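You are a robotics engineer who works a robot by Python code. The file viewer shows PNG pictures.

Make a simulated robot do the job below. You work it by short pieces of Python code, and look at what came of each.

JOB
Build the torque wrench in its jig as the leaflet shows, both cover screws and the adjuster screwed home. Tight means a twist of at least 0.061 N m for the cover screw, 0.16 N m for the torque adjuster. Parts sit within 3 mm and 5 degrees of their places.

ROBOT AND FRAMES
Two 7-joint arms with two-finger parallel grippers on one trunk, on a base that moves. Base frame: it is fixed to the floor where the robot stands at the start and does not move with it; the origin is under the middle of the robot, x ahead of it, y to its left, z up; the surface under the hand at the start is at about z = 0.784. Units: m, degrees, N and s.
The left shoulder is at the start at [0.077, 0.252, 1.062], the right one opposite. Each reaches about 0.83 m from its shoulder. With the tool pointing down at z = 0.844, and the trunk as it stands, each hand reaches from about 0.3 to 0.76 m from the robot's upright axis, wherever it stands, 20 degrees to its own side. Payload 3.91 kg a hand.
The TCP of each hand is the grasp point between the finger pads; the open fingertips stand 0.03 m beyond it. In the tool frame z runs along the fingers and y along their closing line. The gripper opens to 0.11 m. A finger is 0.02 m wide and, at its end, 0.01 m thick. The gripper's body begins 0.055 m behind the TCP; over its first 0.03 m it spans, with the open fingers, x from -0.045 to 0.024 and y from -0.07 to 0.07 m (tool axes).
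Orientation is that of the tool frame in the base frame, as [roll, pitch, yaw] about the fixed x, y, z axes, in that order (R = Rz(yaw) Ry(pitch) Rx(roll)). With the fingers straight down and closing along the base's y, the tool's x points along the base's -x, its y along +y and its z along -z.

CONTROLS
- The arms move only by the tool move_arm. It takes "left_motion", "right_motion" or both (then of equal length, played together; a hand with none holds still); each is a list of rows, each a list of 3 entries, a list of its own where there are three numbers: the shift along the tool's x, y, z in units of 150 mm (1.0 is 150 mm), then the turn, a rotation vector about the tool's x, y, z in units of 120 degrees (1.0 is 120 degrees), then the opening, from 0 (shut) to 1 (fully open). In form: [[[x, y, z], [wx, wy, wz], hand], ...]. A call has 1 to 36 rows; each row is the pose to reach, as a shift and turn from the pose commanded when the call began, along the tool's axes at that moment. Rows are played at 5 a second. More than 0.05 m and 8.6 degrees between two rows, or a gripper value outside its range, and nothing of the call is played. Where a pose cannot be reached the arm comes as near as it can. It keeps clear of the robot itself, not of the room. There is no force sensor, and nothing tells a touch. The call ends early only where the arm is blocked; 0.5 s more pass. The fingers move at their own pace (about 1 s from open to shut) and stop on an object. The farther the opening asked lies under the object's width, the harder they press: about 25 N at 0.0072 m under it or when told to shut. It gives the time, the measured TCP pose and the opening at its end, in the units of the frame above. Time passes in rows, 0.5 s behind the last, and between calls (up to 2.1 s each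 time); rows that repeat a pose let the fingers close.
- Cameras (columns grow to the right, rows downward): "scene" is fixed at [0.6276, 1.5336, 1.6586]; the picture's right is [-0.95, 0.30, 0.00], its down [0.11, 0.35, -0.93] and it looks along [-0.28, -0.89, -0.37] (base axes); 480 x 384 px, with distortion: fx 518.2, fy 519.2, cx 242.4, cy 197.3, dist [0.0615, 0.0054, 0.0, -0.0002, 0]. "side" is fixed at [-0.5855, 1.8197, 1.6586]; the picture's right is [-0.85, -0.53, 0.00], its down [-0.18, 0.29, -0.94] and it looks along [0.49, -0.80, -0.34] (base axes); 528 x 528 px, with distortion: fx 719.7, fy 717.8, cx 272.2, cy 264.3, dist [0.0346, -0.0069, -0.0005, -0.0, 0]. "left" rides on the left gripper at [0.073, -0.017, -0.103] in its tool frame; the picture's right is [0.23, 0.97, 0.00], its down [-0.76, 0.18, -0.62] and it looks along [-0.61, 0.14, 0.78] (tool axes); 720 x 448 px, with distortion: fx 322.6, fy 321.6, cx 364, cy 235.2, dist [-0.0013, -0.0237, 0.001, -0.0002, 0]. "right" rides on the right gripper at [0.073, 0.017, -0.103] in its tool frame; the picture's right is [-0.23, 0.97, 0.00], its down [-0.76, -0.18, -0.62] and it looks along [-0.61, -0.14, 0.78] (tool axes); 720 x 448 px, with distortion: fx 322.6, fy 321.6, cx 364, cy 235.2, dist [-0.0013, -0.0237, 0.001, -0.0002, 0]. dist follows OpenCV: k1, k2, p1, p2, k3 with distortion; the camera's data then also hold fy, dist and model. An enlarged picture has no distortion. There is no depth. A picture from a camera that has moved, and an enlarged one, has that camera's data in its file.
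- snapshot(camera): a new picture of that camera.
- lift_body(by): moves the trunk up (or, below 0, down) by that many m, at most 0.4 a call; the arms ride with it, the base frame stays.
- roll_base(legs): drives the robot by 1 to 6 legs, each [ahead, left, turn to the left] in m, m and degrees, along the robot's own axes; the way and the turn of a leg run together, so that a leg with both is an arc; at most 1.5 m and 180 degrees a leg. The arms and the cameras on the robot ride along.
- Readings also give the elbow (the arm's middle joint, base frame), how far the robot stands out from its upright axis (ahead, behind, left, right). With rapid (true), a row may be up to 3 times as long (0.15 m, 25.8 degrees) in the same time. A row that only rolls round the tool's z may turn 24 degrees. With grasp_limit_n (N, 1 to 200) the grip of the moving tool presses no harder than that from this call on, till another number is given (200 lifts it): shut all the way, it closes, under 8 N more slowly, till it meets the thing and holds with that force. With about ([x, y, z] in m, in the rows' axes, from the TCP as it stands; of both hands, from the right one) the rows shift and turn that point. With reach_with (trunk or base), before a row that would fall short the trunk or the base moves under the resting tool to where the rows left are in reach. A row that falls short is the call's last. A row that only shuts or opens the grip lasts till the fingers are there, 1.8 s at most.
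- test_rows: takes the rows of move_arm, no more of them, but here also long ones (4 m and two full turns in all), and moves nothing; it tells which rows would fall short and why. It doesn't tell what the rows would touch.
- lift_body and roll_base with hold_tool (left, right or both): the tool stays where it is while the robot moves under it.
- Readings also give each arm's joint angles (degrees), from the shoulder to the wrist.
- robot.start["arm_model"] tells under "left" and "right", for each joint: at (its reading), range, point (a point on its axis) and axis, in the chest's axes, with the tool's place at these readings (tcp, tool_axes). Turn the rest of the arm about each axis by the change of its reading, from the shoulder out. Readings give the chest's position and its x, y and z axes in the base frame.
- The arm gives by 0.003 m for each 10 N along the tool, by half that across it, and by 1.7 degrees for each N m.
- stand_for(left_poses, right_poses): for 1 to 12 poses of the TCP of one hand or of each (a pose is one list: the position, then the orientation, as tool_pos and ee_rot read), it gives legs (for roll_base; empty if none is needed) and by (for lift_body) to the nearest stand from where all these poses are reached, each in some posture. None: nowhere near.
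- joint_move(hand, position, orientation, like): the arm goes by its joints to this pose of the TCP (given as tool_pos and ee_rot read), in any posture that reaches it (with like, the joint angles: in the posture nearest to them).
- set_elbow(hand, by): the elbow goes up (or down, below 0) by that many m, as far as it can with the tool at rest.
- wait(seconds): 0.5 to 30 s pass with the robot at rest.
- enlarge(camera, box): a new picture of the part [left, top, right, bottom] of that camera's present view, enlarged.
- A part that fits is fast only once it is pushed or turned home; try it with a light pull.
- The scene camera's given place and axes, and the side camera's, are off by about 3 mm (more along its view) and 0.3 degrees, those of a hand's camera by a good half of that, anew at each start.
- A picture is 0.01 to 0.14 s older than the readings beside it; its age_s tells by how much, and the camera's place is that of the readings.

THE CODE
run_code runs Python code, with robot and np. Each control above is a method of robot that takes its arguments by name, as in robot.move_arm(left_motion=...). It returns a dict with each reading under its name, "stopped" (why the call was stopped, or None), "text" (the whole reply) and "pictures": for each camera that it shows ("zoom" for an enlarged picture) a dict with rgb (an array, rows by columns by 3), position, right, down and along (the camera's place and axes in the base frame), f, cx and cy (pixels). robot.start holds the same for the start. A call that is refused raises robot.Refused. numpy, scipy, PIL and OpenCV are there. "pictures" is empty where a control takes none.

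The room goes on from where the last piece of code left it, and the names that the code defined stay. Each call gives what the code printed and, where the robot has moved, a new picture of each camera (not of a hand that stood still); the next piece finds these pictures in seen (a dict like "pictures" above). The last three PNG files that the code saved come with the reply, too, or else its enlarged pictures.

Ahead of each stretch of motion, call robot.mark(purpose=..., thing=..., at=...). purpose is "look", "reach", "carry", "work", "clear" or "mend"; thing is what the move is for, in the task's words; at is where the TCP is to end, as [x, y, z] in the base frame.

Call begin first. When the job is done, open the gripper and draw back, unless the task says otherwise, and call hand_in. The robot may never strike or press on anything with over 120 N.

Request:
begin()

```text
The code runs in /workdir/runs/start0.
clock: 0.0
left_tool_pos: [0.3264, 0.1651, 1.1028]
left_ee_rot: [-179.9, -0.1, -180.0]
left_gripper_width: 0.1097
left_joint angles: [141.1, 40.0, -62.4, 124.8, 126.9, -111.7, 95.7]
left_elbow: [0.3318, 0.4427, 1.1609]
right_tool_pos: [0.3983, -0.1672, 1.1133]
right_ee_rot: [180.0, -0.1, 179.8]
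right_gripper_width: 0.1099
right_joint angles: [140.4, 37.7, -66.5, 111.2, -61.6, 115.2, -96.8]
right_elbow: [0.3409, -0.4372, 1.1626]
trunk travel left (down, up): [-0.325, 0.189]
robot x, y, heading: [-0.002, -0.0001, -0.0]
stands out: [0.447, 0.311, 0.52, 0.507]
chest position: [0.0611, -0.001, 1.0723]
chest axes: [[0.8457, 0.0, -0.5337], [0.0, 1.0, 0.0], [0.5337, 0.0, 0.8457]]
at 0 s; pictures: scene, right, left, side
```

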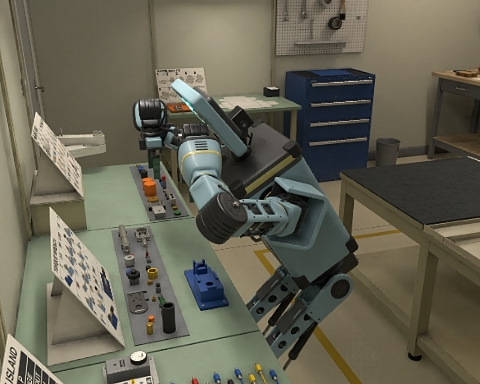

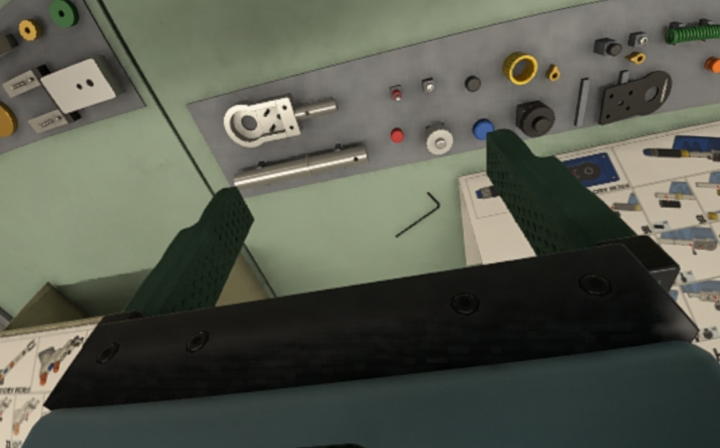

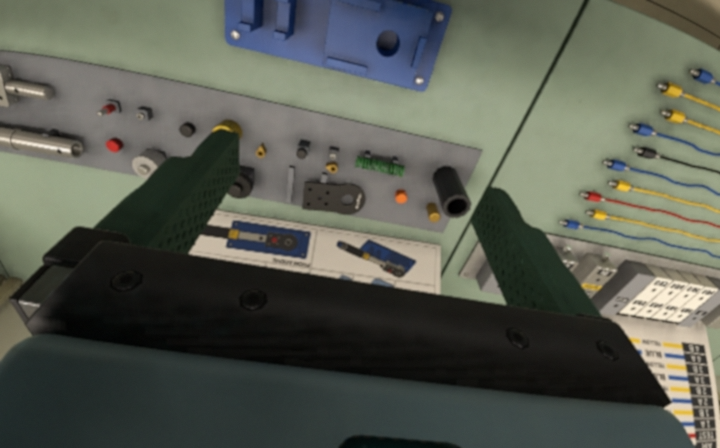

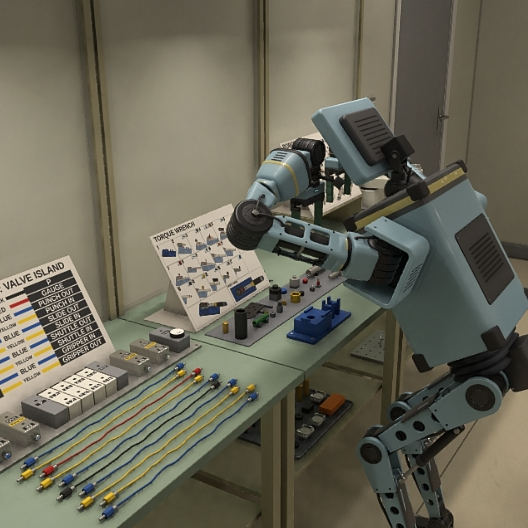

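```python
print(robot.start.keys())
print({k:(v if k!='rgb' else v.shape) for k,v in robot.start['pictures']['left'].items()})
print(robot.start['arm_model'])
r=robot.enlarge(camera='side', box=[145,195,275,335])
print(r.keys()); print(r['text'])
r2=robot.enlarge(camera='scene', box=[30,195,140,345])
r3=robot.enlarge(camera='side', box=[195,255,365,365])
```

```text
dict_keys(['stopped', 'text', 'clock', 'left_tool_pos', 'left_ee_rot', 'left_gripper_width', 'left_joint angles', 'left_elbow', 'right_tool_pos', 'right_ee_rot', 'right_gripper_width', 'right_joint angles', 'right_elbow', 'trunk travel left (down, up)', 'robot x, y, heading', 'stands out', 'chest position', 'chest axes', 'pictures', 'arm_model'])
{'position': array([0.253 , 0.1495, 1.2075]), 'right': array([-2.264e-01,  9.740e-01,  1.000e-04]), 'down': array([0.7615, 0.177 , 0.6236]), 'along': array([ 0.6074,  0.1412, -0.7818]), 'f': 322.6, 'cx': 364.0, 'cy': 235.2, 'fy': 321.6, 'dist': array([-0.0013, -0.0237,  0.001 , -0.0002,  0.    ]), 'model': 'radial', 'age_s': 0.023, 'rgb': (448, 720, 3)}
{'left': {'at': [141.11, 40.0, -62.44, 124.77, 126.89, -111.68, 95.75], 'range': [[-66.0, 170.0], [-23.0, 147.0], [-147.0, 147.0], [2.0, 144.0], [-164.0, 164.0], [-115.0, 115.0], [-172.0, 172.0]], 'point': [[0.02, 0.182, 0.0], [0.02, 0.252, 0.0], [0.068, 0.3162, 0.0595], [0.18, 0.4456, 0.2205], [0.1646, 0.3589, 0.2736], [0.1069, 0.1658, 0.3285], [0.1363, 0.1658, 0.282]], 'axis': [[0.0, -1.0, 0.0], [-0.7784, 0.0, 0.6278], [-0.4809, -0.6428, -0.5963], [0.8768, -0.3544, -0.325], [0.2762, 0.9244, -0.263], [-0.8411, 0.1001, -0.5315], [-0.5341, 0.0004, 0.8454]], 'slides': [False, False, False, False, False, False, False], 'tcp': [0.2084, 0.1657, 0.1679], 'tool_axes': [[-0.8454, 0.0, -0.5341], [0.0002, 1.0, -0.0003], [0.5341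, -0.0004, -0.8454]]}, 'right': {'at': [140.37, 37.65, -66.54, 111.15, -61.6, 115.16, -96.85], 'range': [[-66.0, 170.0], [-23.0, 147.0], [-147.0, 147.0], [2.0, 144.0], [-164.0, 164.0], [-115.0, 115.0], [-172.0, 172.0]], 'point': [[0.02, -0.182, 0.0], [0.02, -0.252, 0.0], [0.0704, -0.313, 0.0609], [0.1896, -0.4335, 0.2235], [0.191, -0.3545, 0.2892], [0.1628, -0.1669, 0.3768], [0.1921, -0.1669, 0.3303]], 'axis': [[0.0, -1.0, 0.0], [0.7702, 0.0, -0.6378], [0.505, -0.6109, 0.6098], [-0.8617, -0.3152, 0.3977], [-0.1349, 0.8978, 0.4193], [-0.8402, 0.1207, -0.5287], [0.5328, 0.0017, -0.8463]], 'slides': [False, False, False, False, False, False, False], 'tcp': [0.264, -0.1666, 0.216], 'tool_axes': [[-0.8463, 0.0015, -0.5327], [0.0003, 1.0, 0.0022], [0.5328, 0.0017, -0.8463]]}}
dict_keys(['stopped', 'text', '3.76 times; it has an f, cx and cy of its own', 'pictures'])
3.76 times; it has an f, cx and cy of its own
at 0 s; pictures: 002_zoom.png, 003_zoom.png, 004_zoom.png
```

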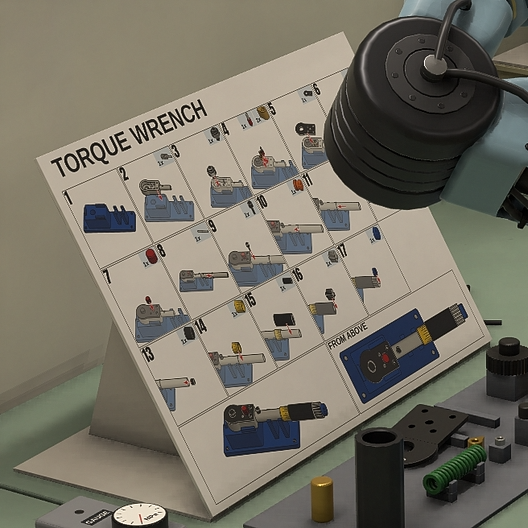

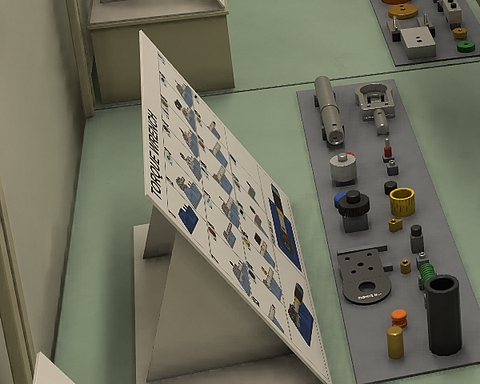

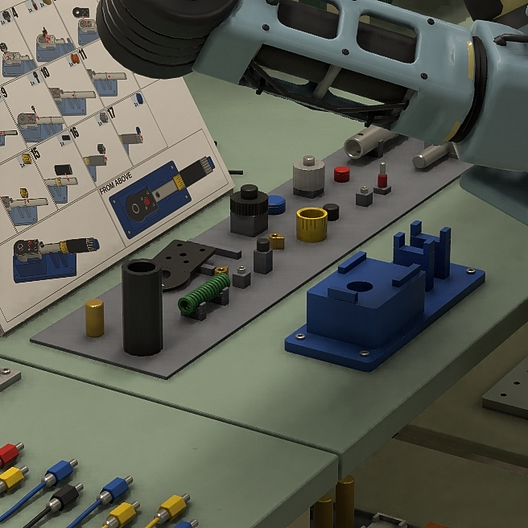

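```python
import cv2
from PIL import Image
def zoom(cam, box, name=None, scale=1):
    r=robot.enlarge(camera=cam, box=[int(b) for b in box])
    p=r['pictures']['zoom']
    if name:
        im=p['rgb']
        if scale!=1: im=cv2.resize(im,None,fx=scale,fy=scale,interpolation=cv2.INTER_CUBIC)
        Image.fromarray(im).save(name)
    return p
a=zoom('side',[155,225,205,275],'a.png',2)
b=zoom('side',[190,212,240,262],'b.png',2)
c=zoom('side',[170,250,220,300],'c.png',2)
print(a['f'],a['rgb'].shape)
```

```text
7587.3 (528, 528, 3)
at 0 s; pictures: a.png, b.png, c.png
```

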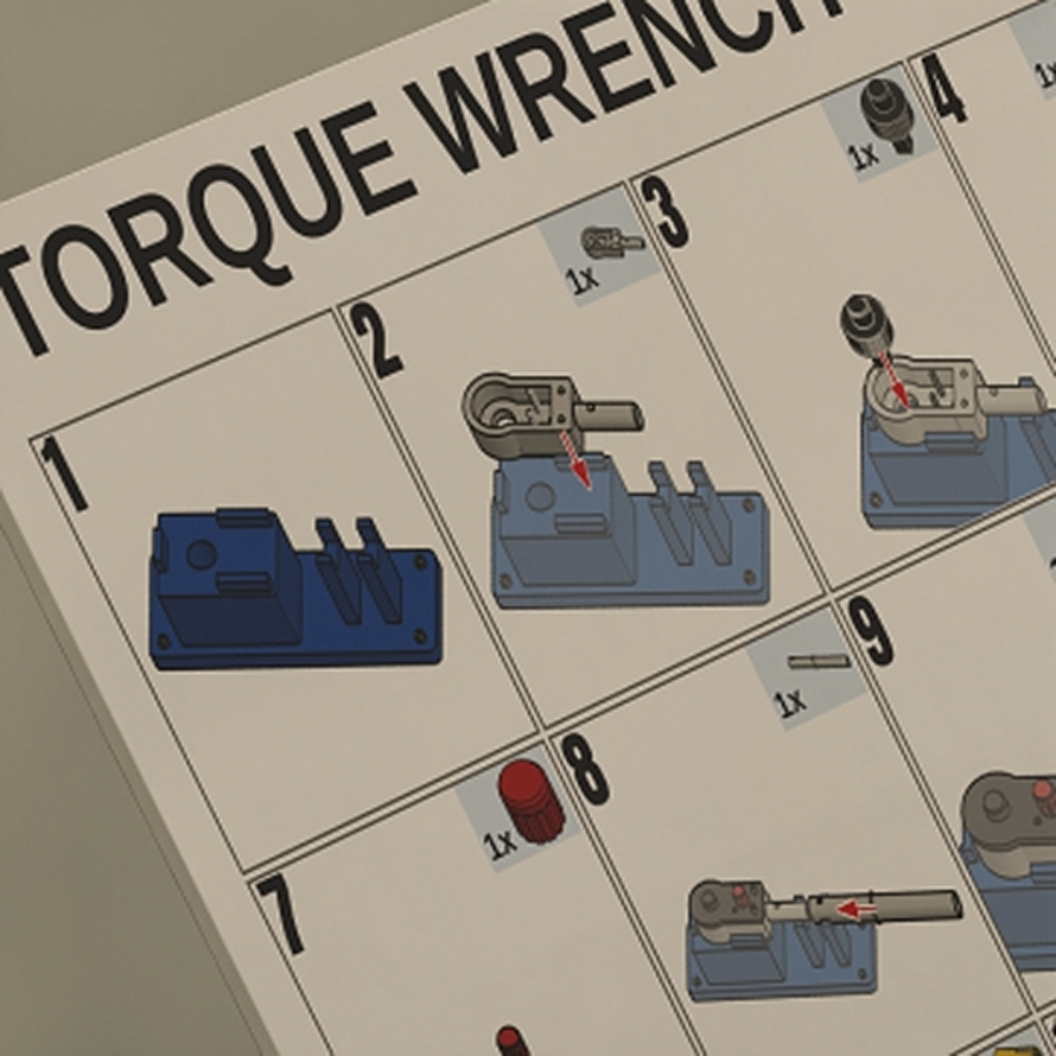

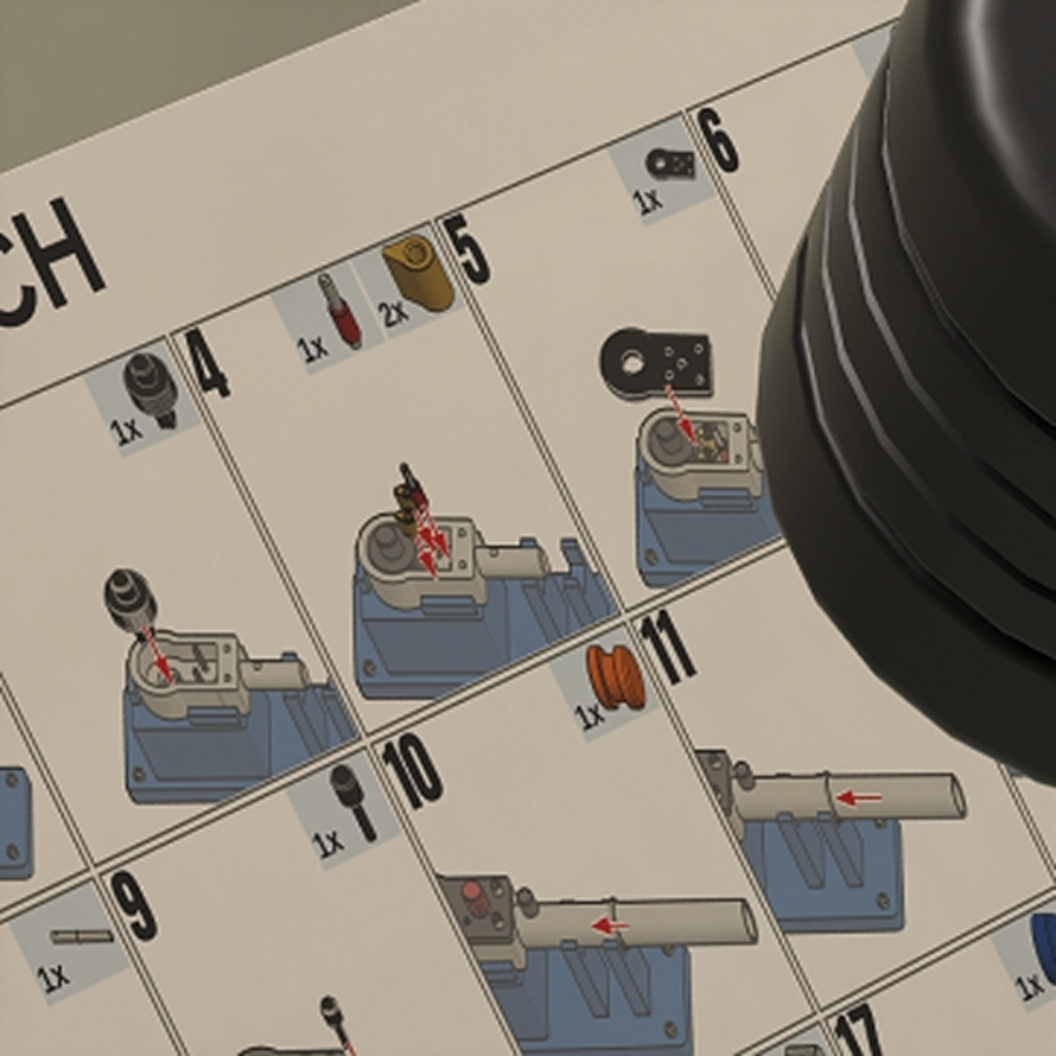

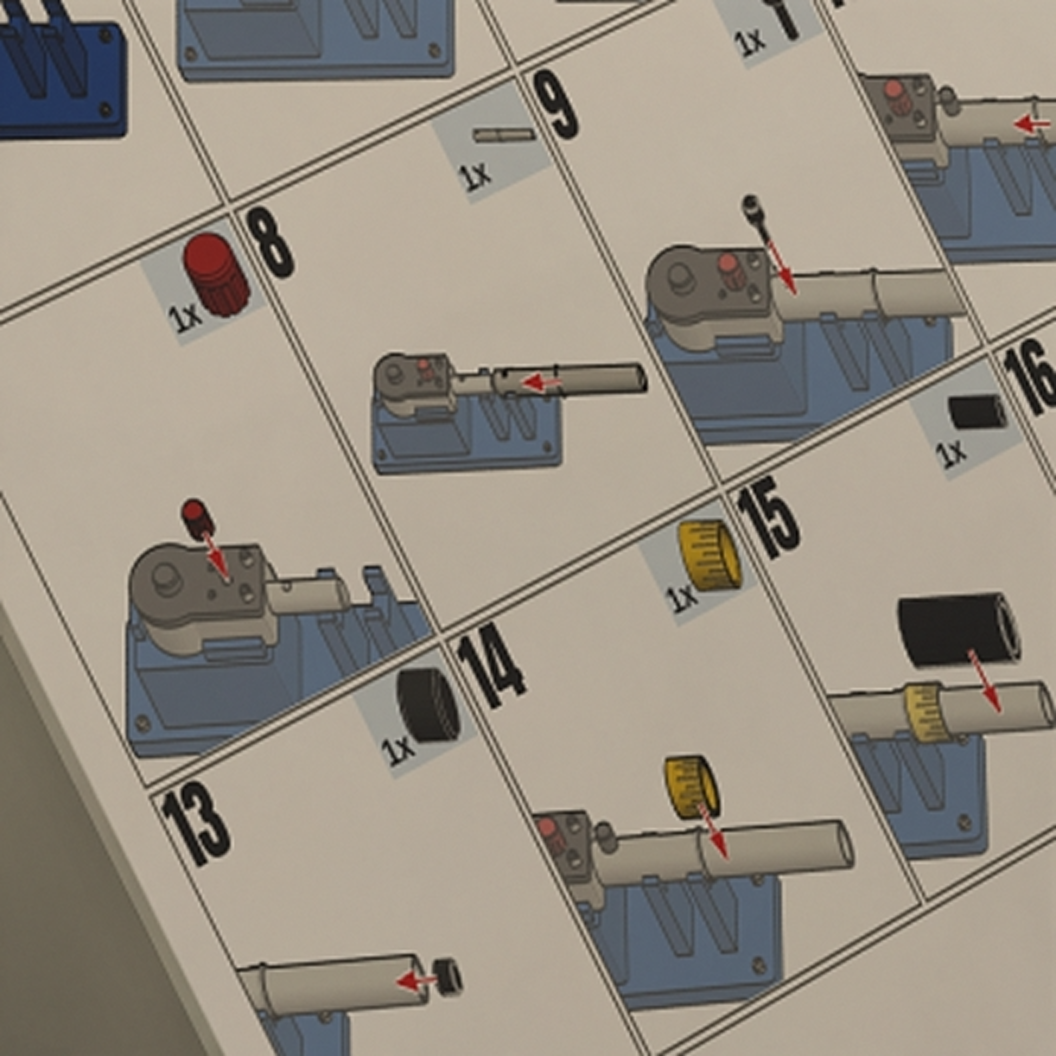

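```python
a=zoom('side',[205,245,255,295],'a.png',2)
b=zoom('side',[222,262,272,312],'b.png',2)
c=zoom('side',[188,283,238,333],'c.png',2)
```

```text
at 0 s; pictures: a.png, b.png, c.png
```

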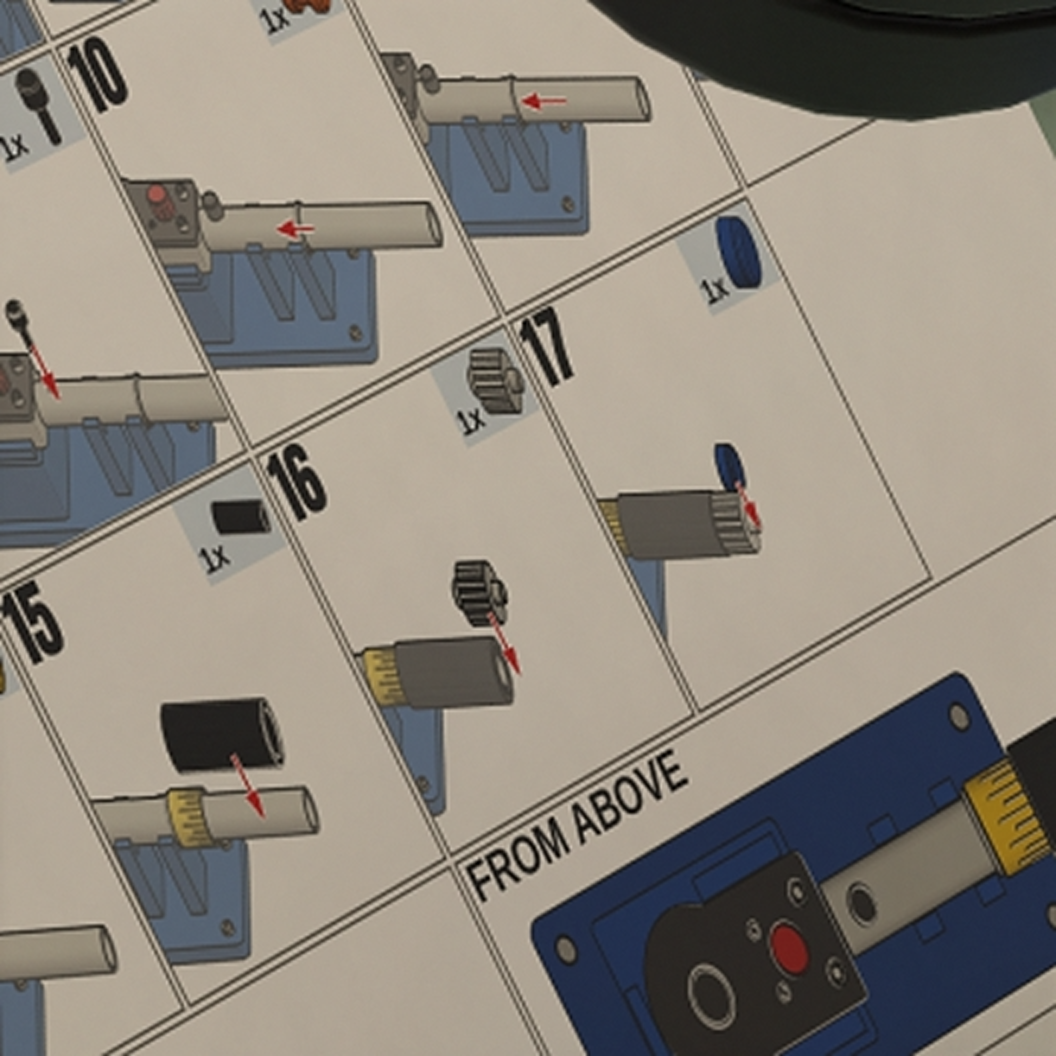

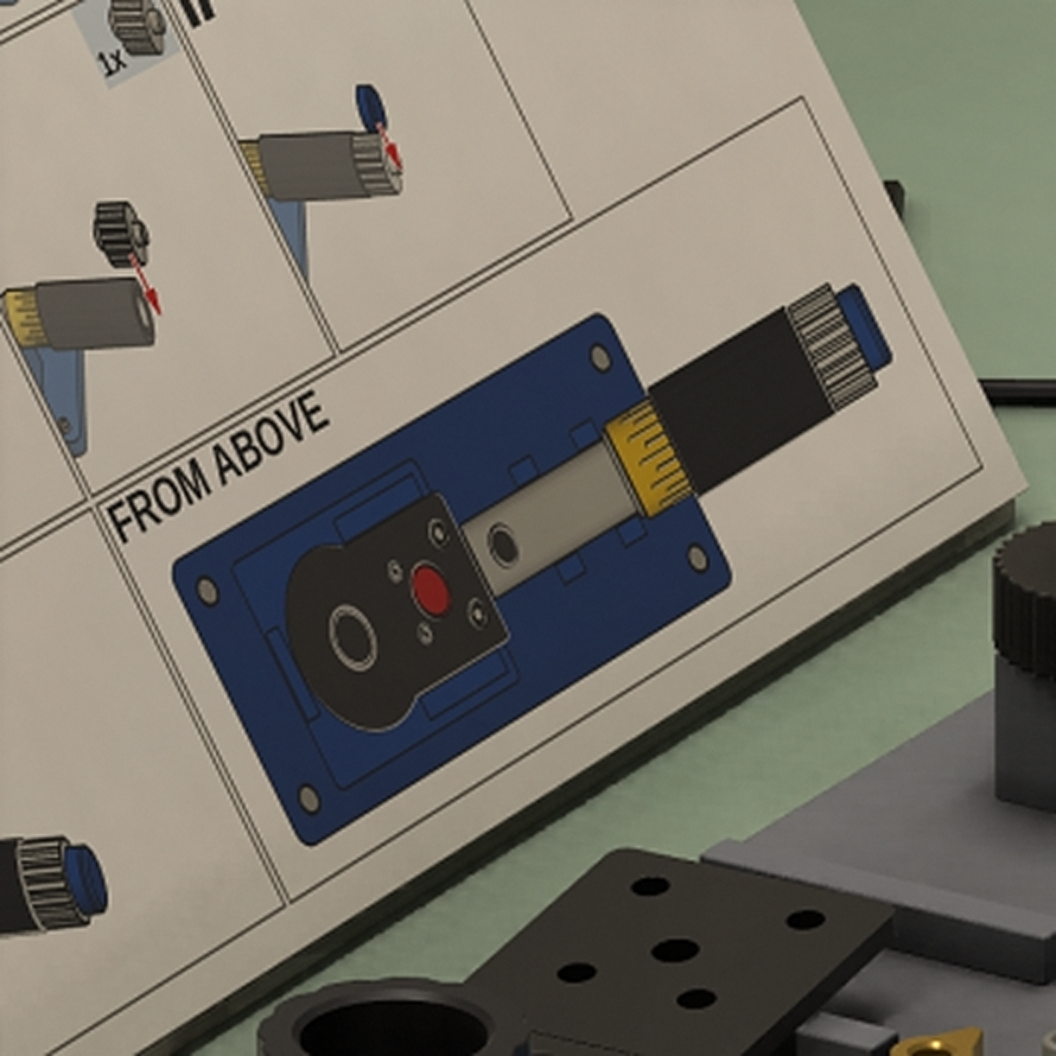

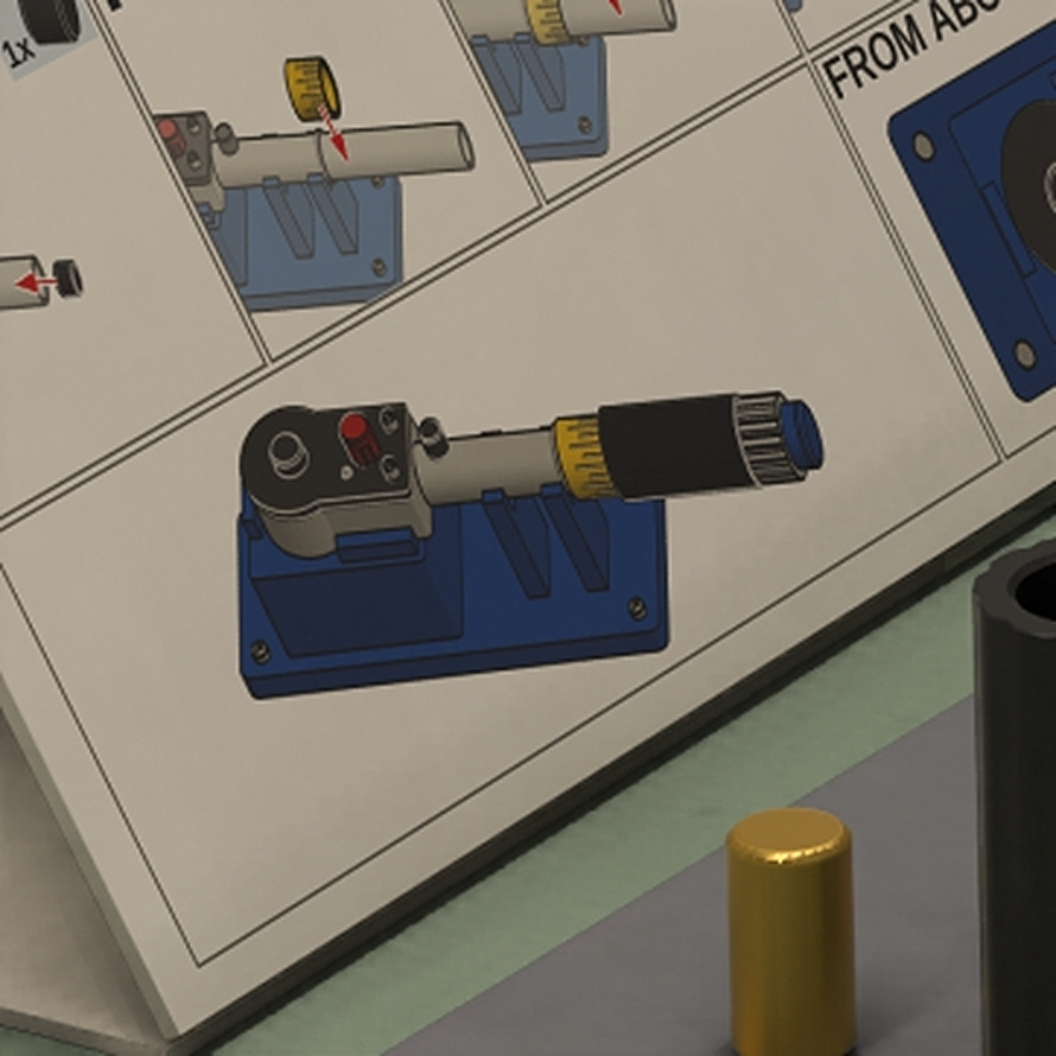

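```python
a=zoom('scene',[45,205,115,261],'a.png',2)
b=zoom('scene',[55,235,125,291],'b.png',2)
c=zoom('scene',[105,220,185,284],'c.png',2)
```

```text
at 0 s; pictures: a.png, b.png, c.png
```

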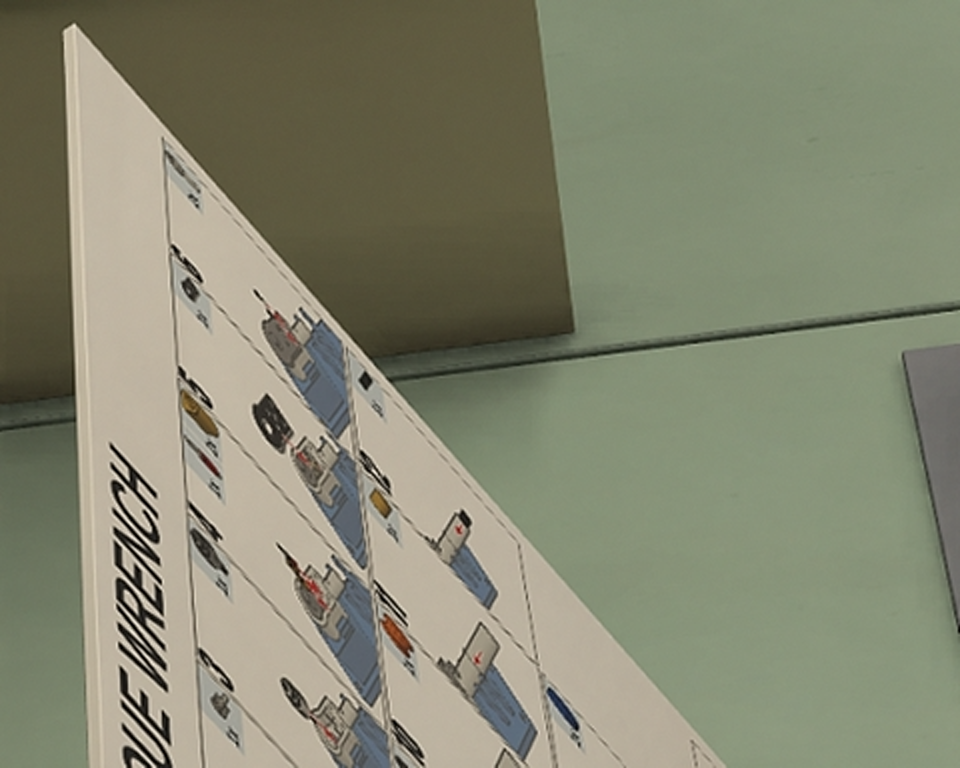

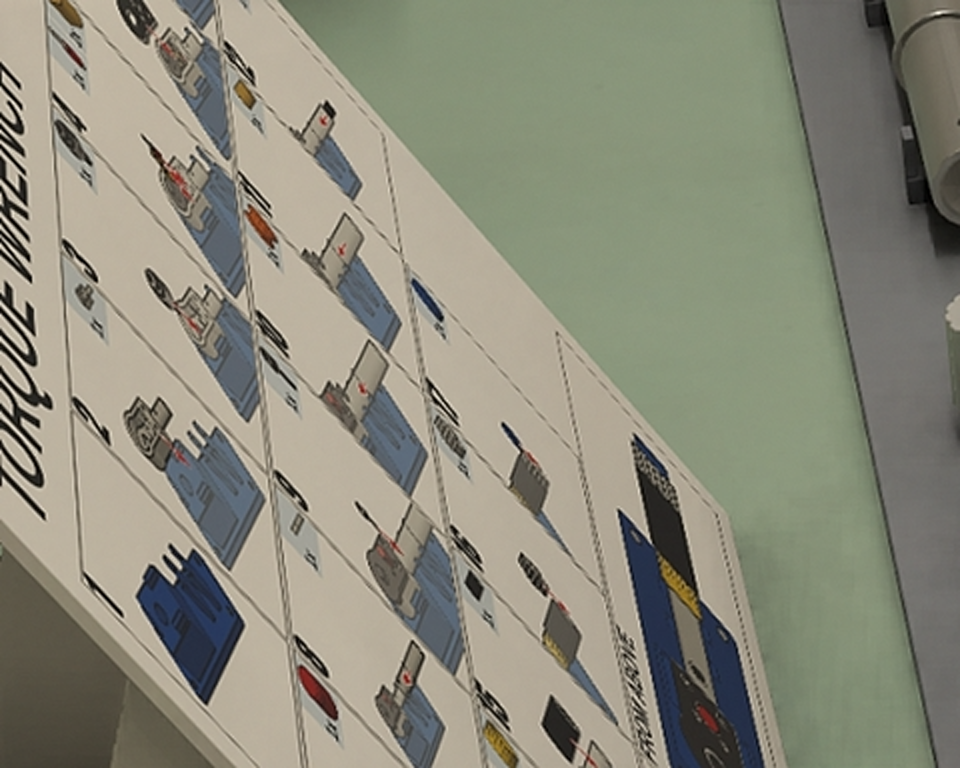

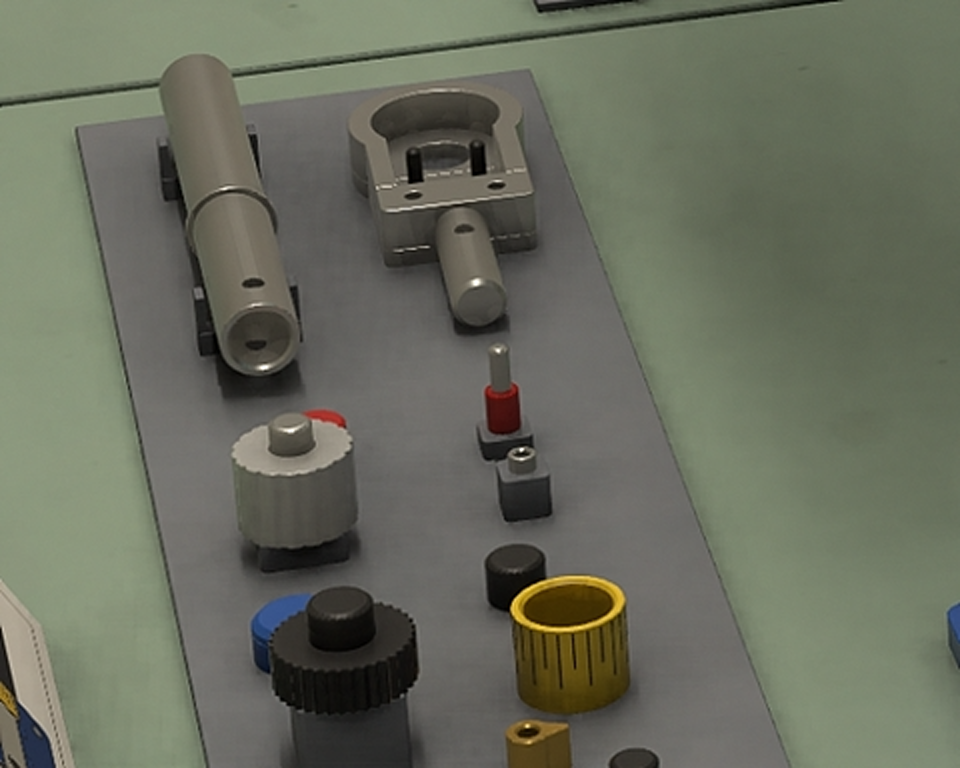

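```python
a=zoom('scene',[50,208,100,248])
im=a['rgb']
Image.fromarray(cv2.resize(im,None,fx=2,fy=2,interpolation=cv2.INTER_CUBIC)).save('a.png')
def ray(p,u,v):
    if 'dist' in p and p.get('dist') is not None and np.any(np.array(p['dist'])!=0):
        K=np.array([[p['f'],0,p['cx']],[0,p.get('fy',p['f']),p['cy']],[0,0,1]])
        x,y=cv2.undistortPointsIter(np.array([[[u,v]]],float),K,np.array(p['dist'],float),None,None,(3,50,1e-9))[0,0]
    else:
        x=(u-p['cx'])/p['f']; y=(v-p['cy'])/p.get('fy',p['f'])
    d=np.array(p['right'])*x+np.array(p['down'])*y+np.array(p['along'])
    return np.array(p['position'],float), d/np.linalg.norm(d)
def proj(p,X):
    X=np.asarray(X,float); sh=X.shape[:-1]; X=X.reshape(-1,3)-np.array(p['position'])
    z=X@np.array(p['along']); x=X@np.array(p['right'])/z; y=X@np.array(p['down'])/z
    if p.get('dist') is not None:
        k1,k2,p1,p2,k3=p['dist']; r2=x*x+y*y; f=1+k1*r2+k2*r2*r2+k3*r2**3
        x,y=x*f+2*p1*x*y+p2*(r2+2*x*x), y*f+p1*(r2+2*y*y)+2*p2*x*y
    return np.stack([p['cx']+p['f']*x,p['cy']+p.get('fy',p['f'])*y],-1).reshape(sh+(2,))
def tri(obs):
    A=np.zeros((3,3));b=np.zeros(3);rs=[]
    for p,u,v in obs:
        o,d=ray(p,u,v);M=np.eye(3)-np.outer(d,d);A+=M;b+=M@o;rs.append((o,M))
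    X=np.linalg.solve(A,b)
    return X,[round(float(np.linalg.norm(M@(X-o)))*1000,2) for o,M in rs]
def onz(p,u,v,z):
    o,d=ray(p,u,v);return o+d*(z-o[2])/d[2]
S=robot.start['pictures']
print({k:v for k,v in a.items() if k!='rgb'})
# leaflet corners
for s1,s2 in [((153,237.5),(47.5,277)),((235.5,204),(50,207.5)),((201,332.5),(124,345)),((271,285),(108,275))]:
    print(tri([(S['side'],*s1),(S['scene'],*s2)]))
```

```text
{'position': array([0.6276, 1.5336, 1.6586]), 'right': array([-0.9531,  0.3026,  0.    ]), 'down': array([ 0.1118,  0.352 , -0.9293]), 'along': array([-0.2813, -0.8857, -0.3693]), 'f': 5009.7, 'cx': 1846.6, 'cy': -102.8, 'age_s': 0.074}
(array([0.74081345, 0.3296063 , 1.02132284]), [11.75, 11.75])
(array([ 0.74496282, -0.09859308,  1.02715838]), [6.65, 6.65])
(array([0.57954519, 0.32473772, 0.76852864]), [2.32, 2.32])
(array([ 0.59323003, -0.07603046,  0.77226866]), [8.97, 8.97])
at 0 s; pictures: a.png
```

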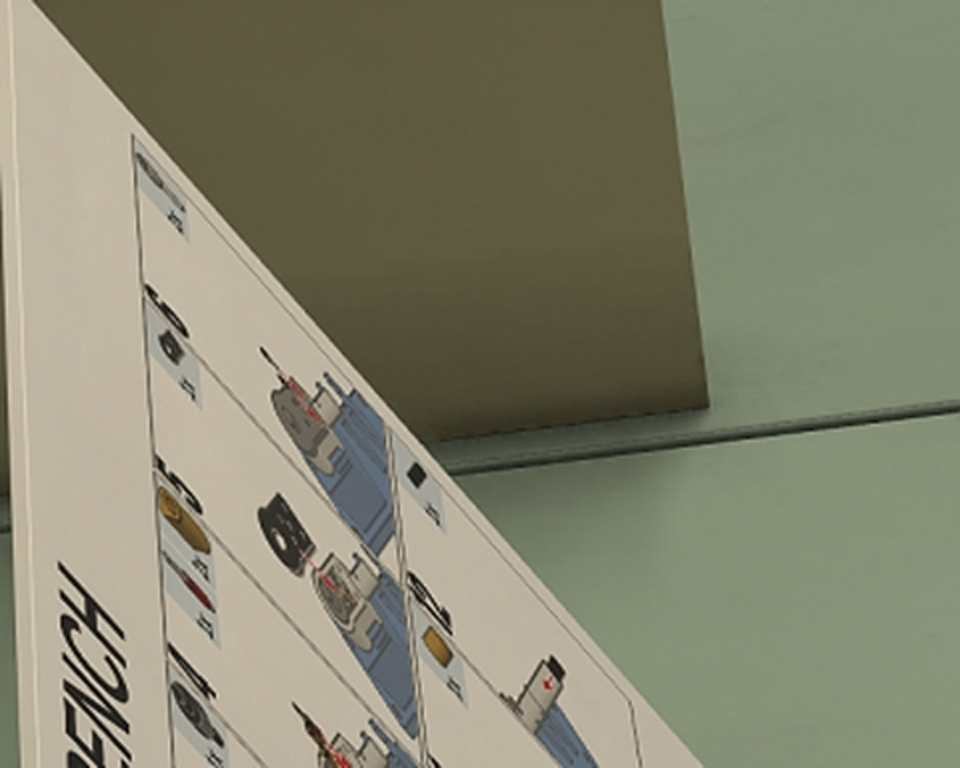

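```python
R1=zoom('right',[210,80,380,200],'a.png',1.5)
R2=zoom('right',[375,45,565,165],'b.png',1.5)
R3=zoom('right',[540,15,720,135],'c.png',1.5)
```

```text
at 0 s; pictures: a.png, b.png, c.png
```

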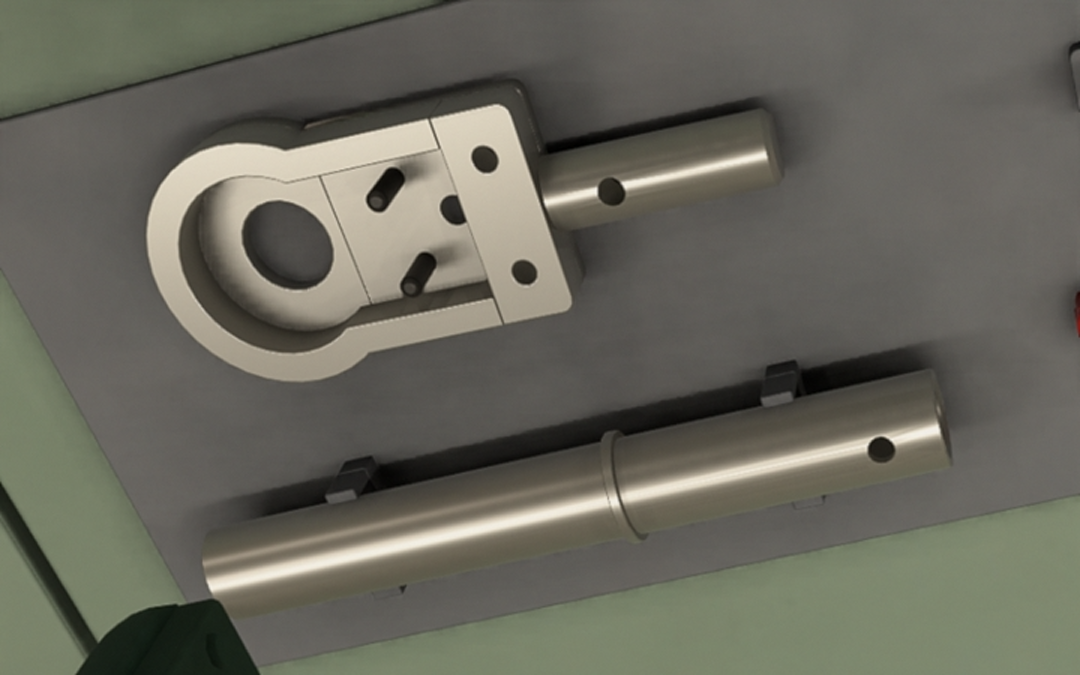

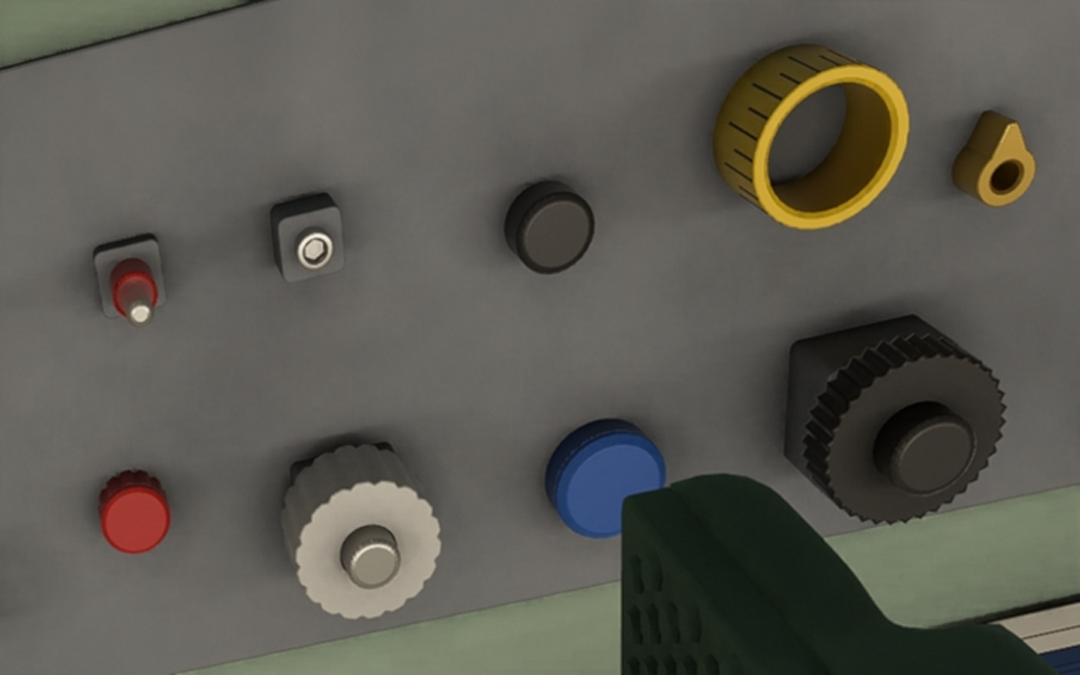

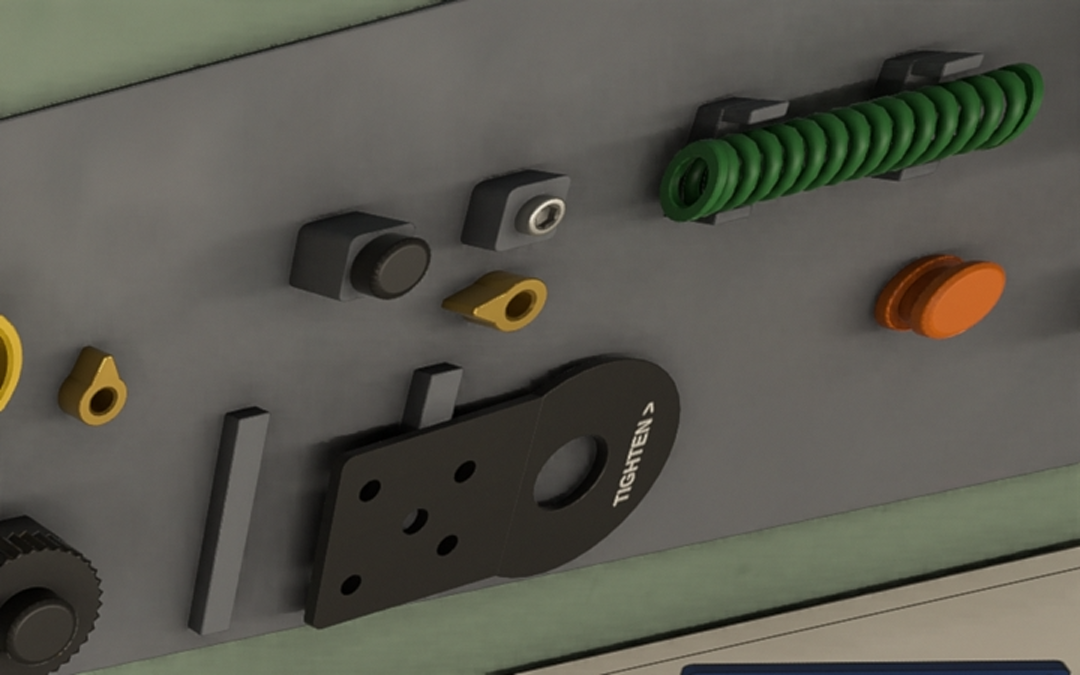

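```python
L1=zoom('left',[215,0,460,110],'a.png',1.5)
L2=zoom('left',[220,115,380,220],'b.png',1.5)
L3=zoom('left',[340,130,490,230],'c.png',1.5)
```

```text
at 0 s; pictures: a.png, b.png, c.png
```

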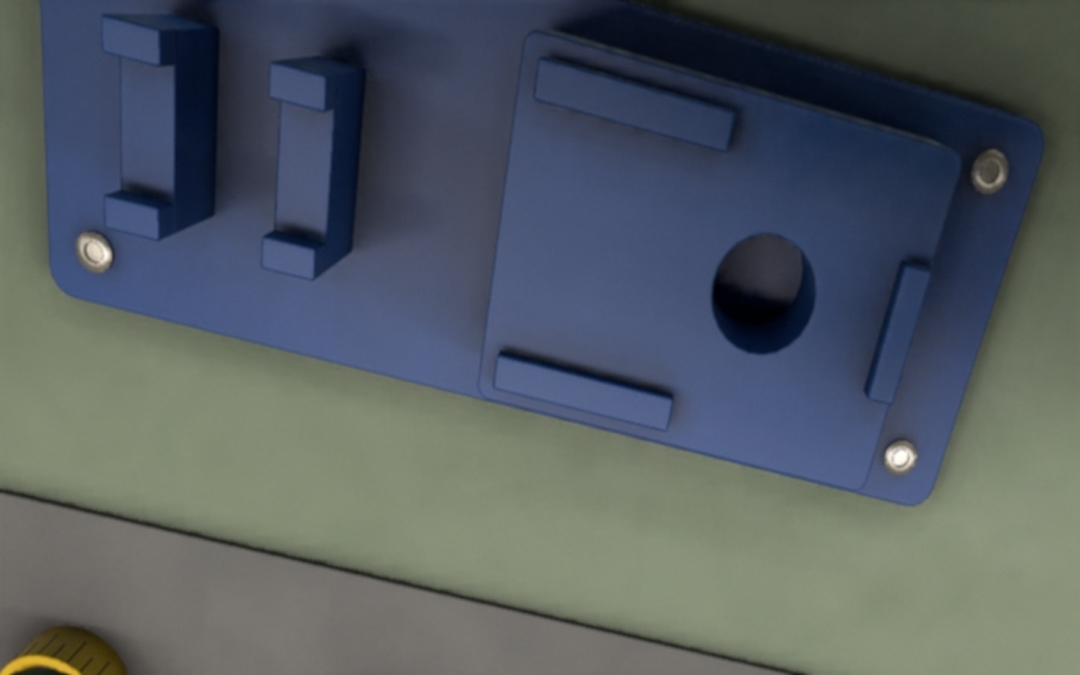

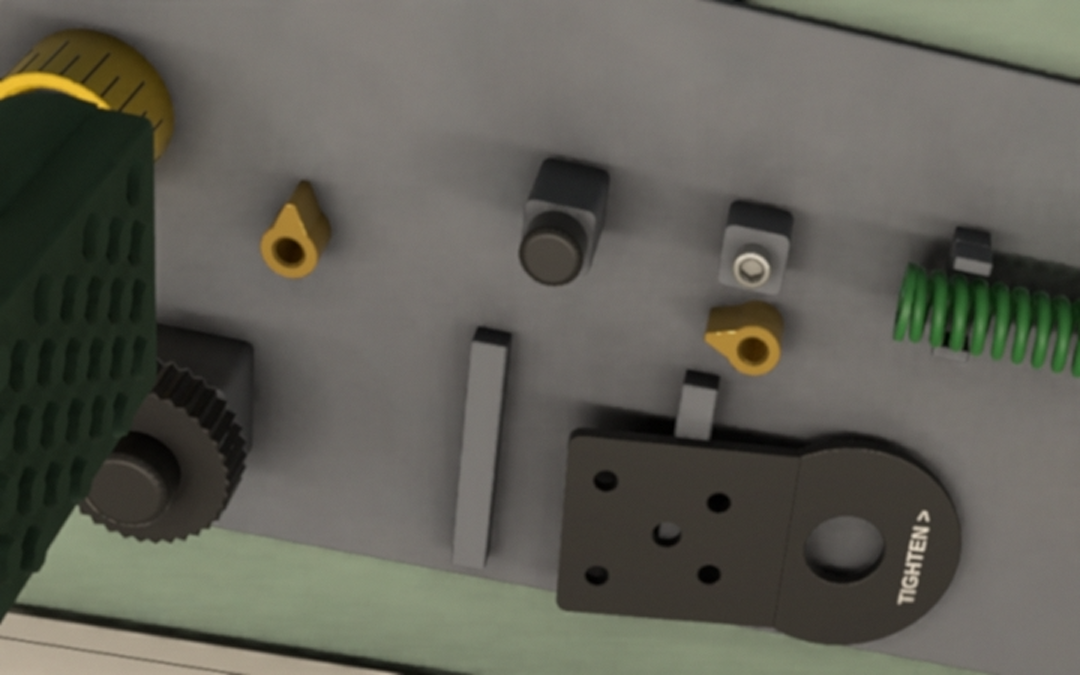

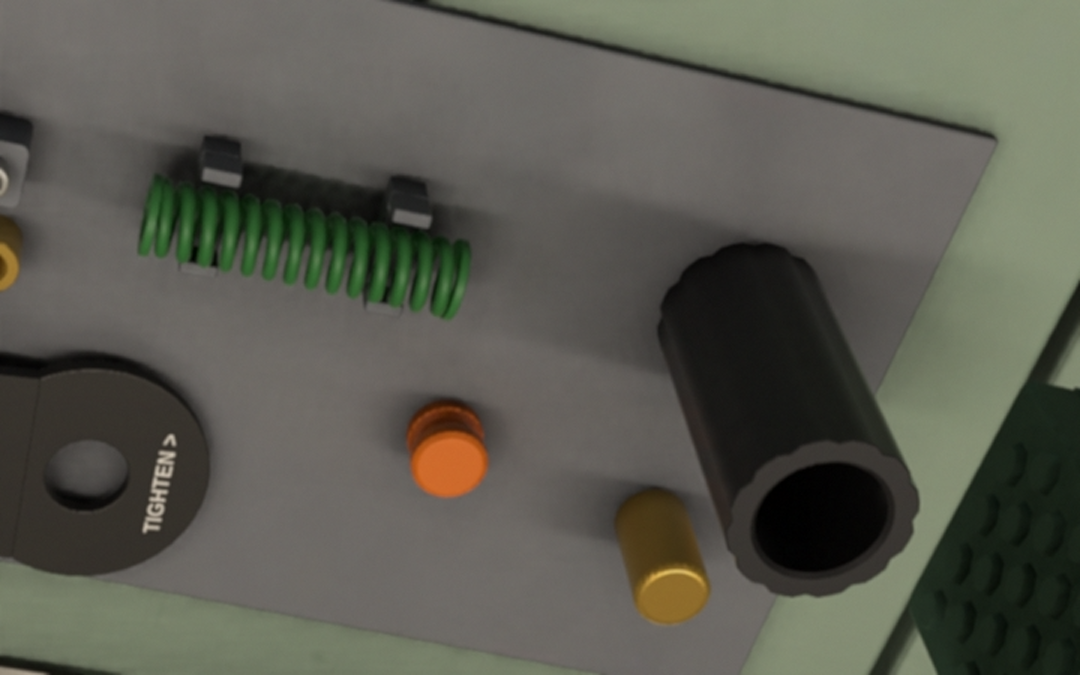

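```python
D1=zoom('side',[215,305,280,370],'a.png',2)
D2=zoom('side',[262,262,327,327],'b.png',2)
D3=zoom('side',[282,290,357,365],'c.png',2)
```

```text
at 0 s; pictures: a.png, b.png, c.png
```

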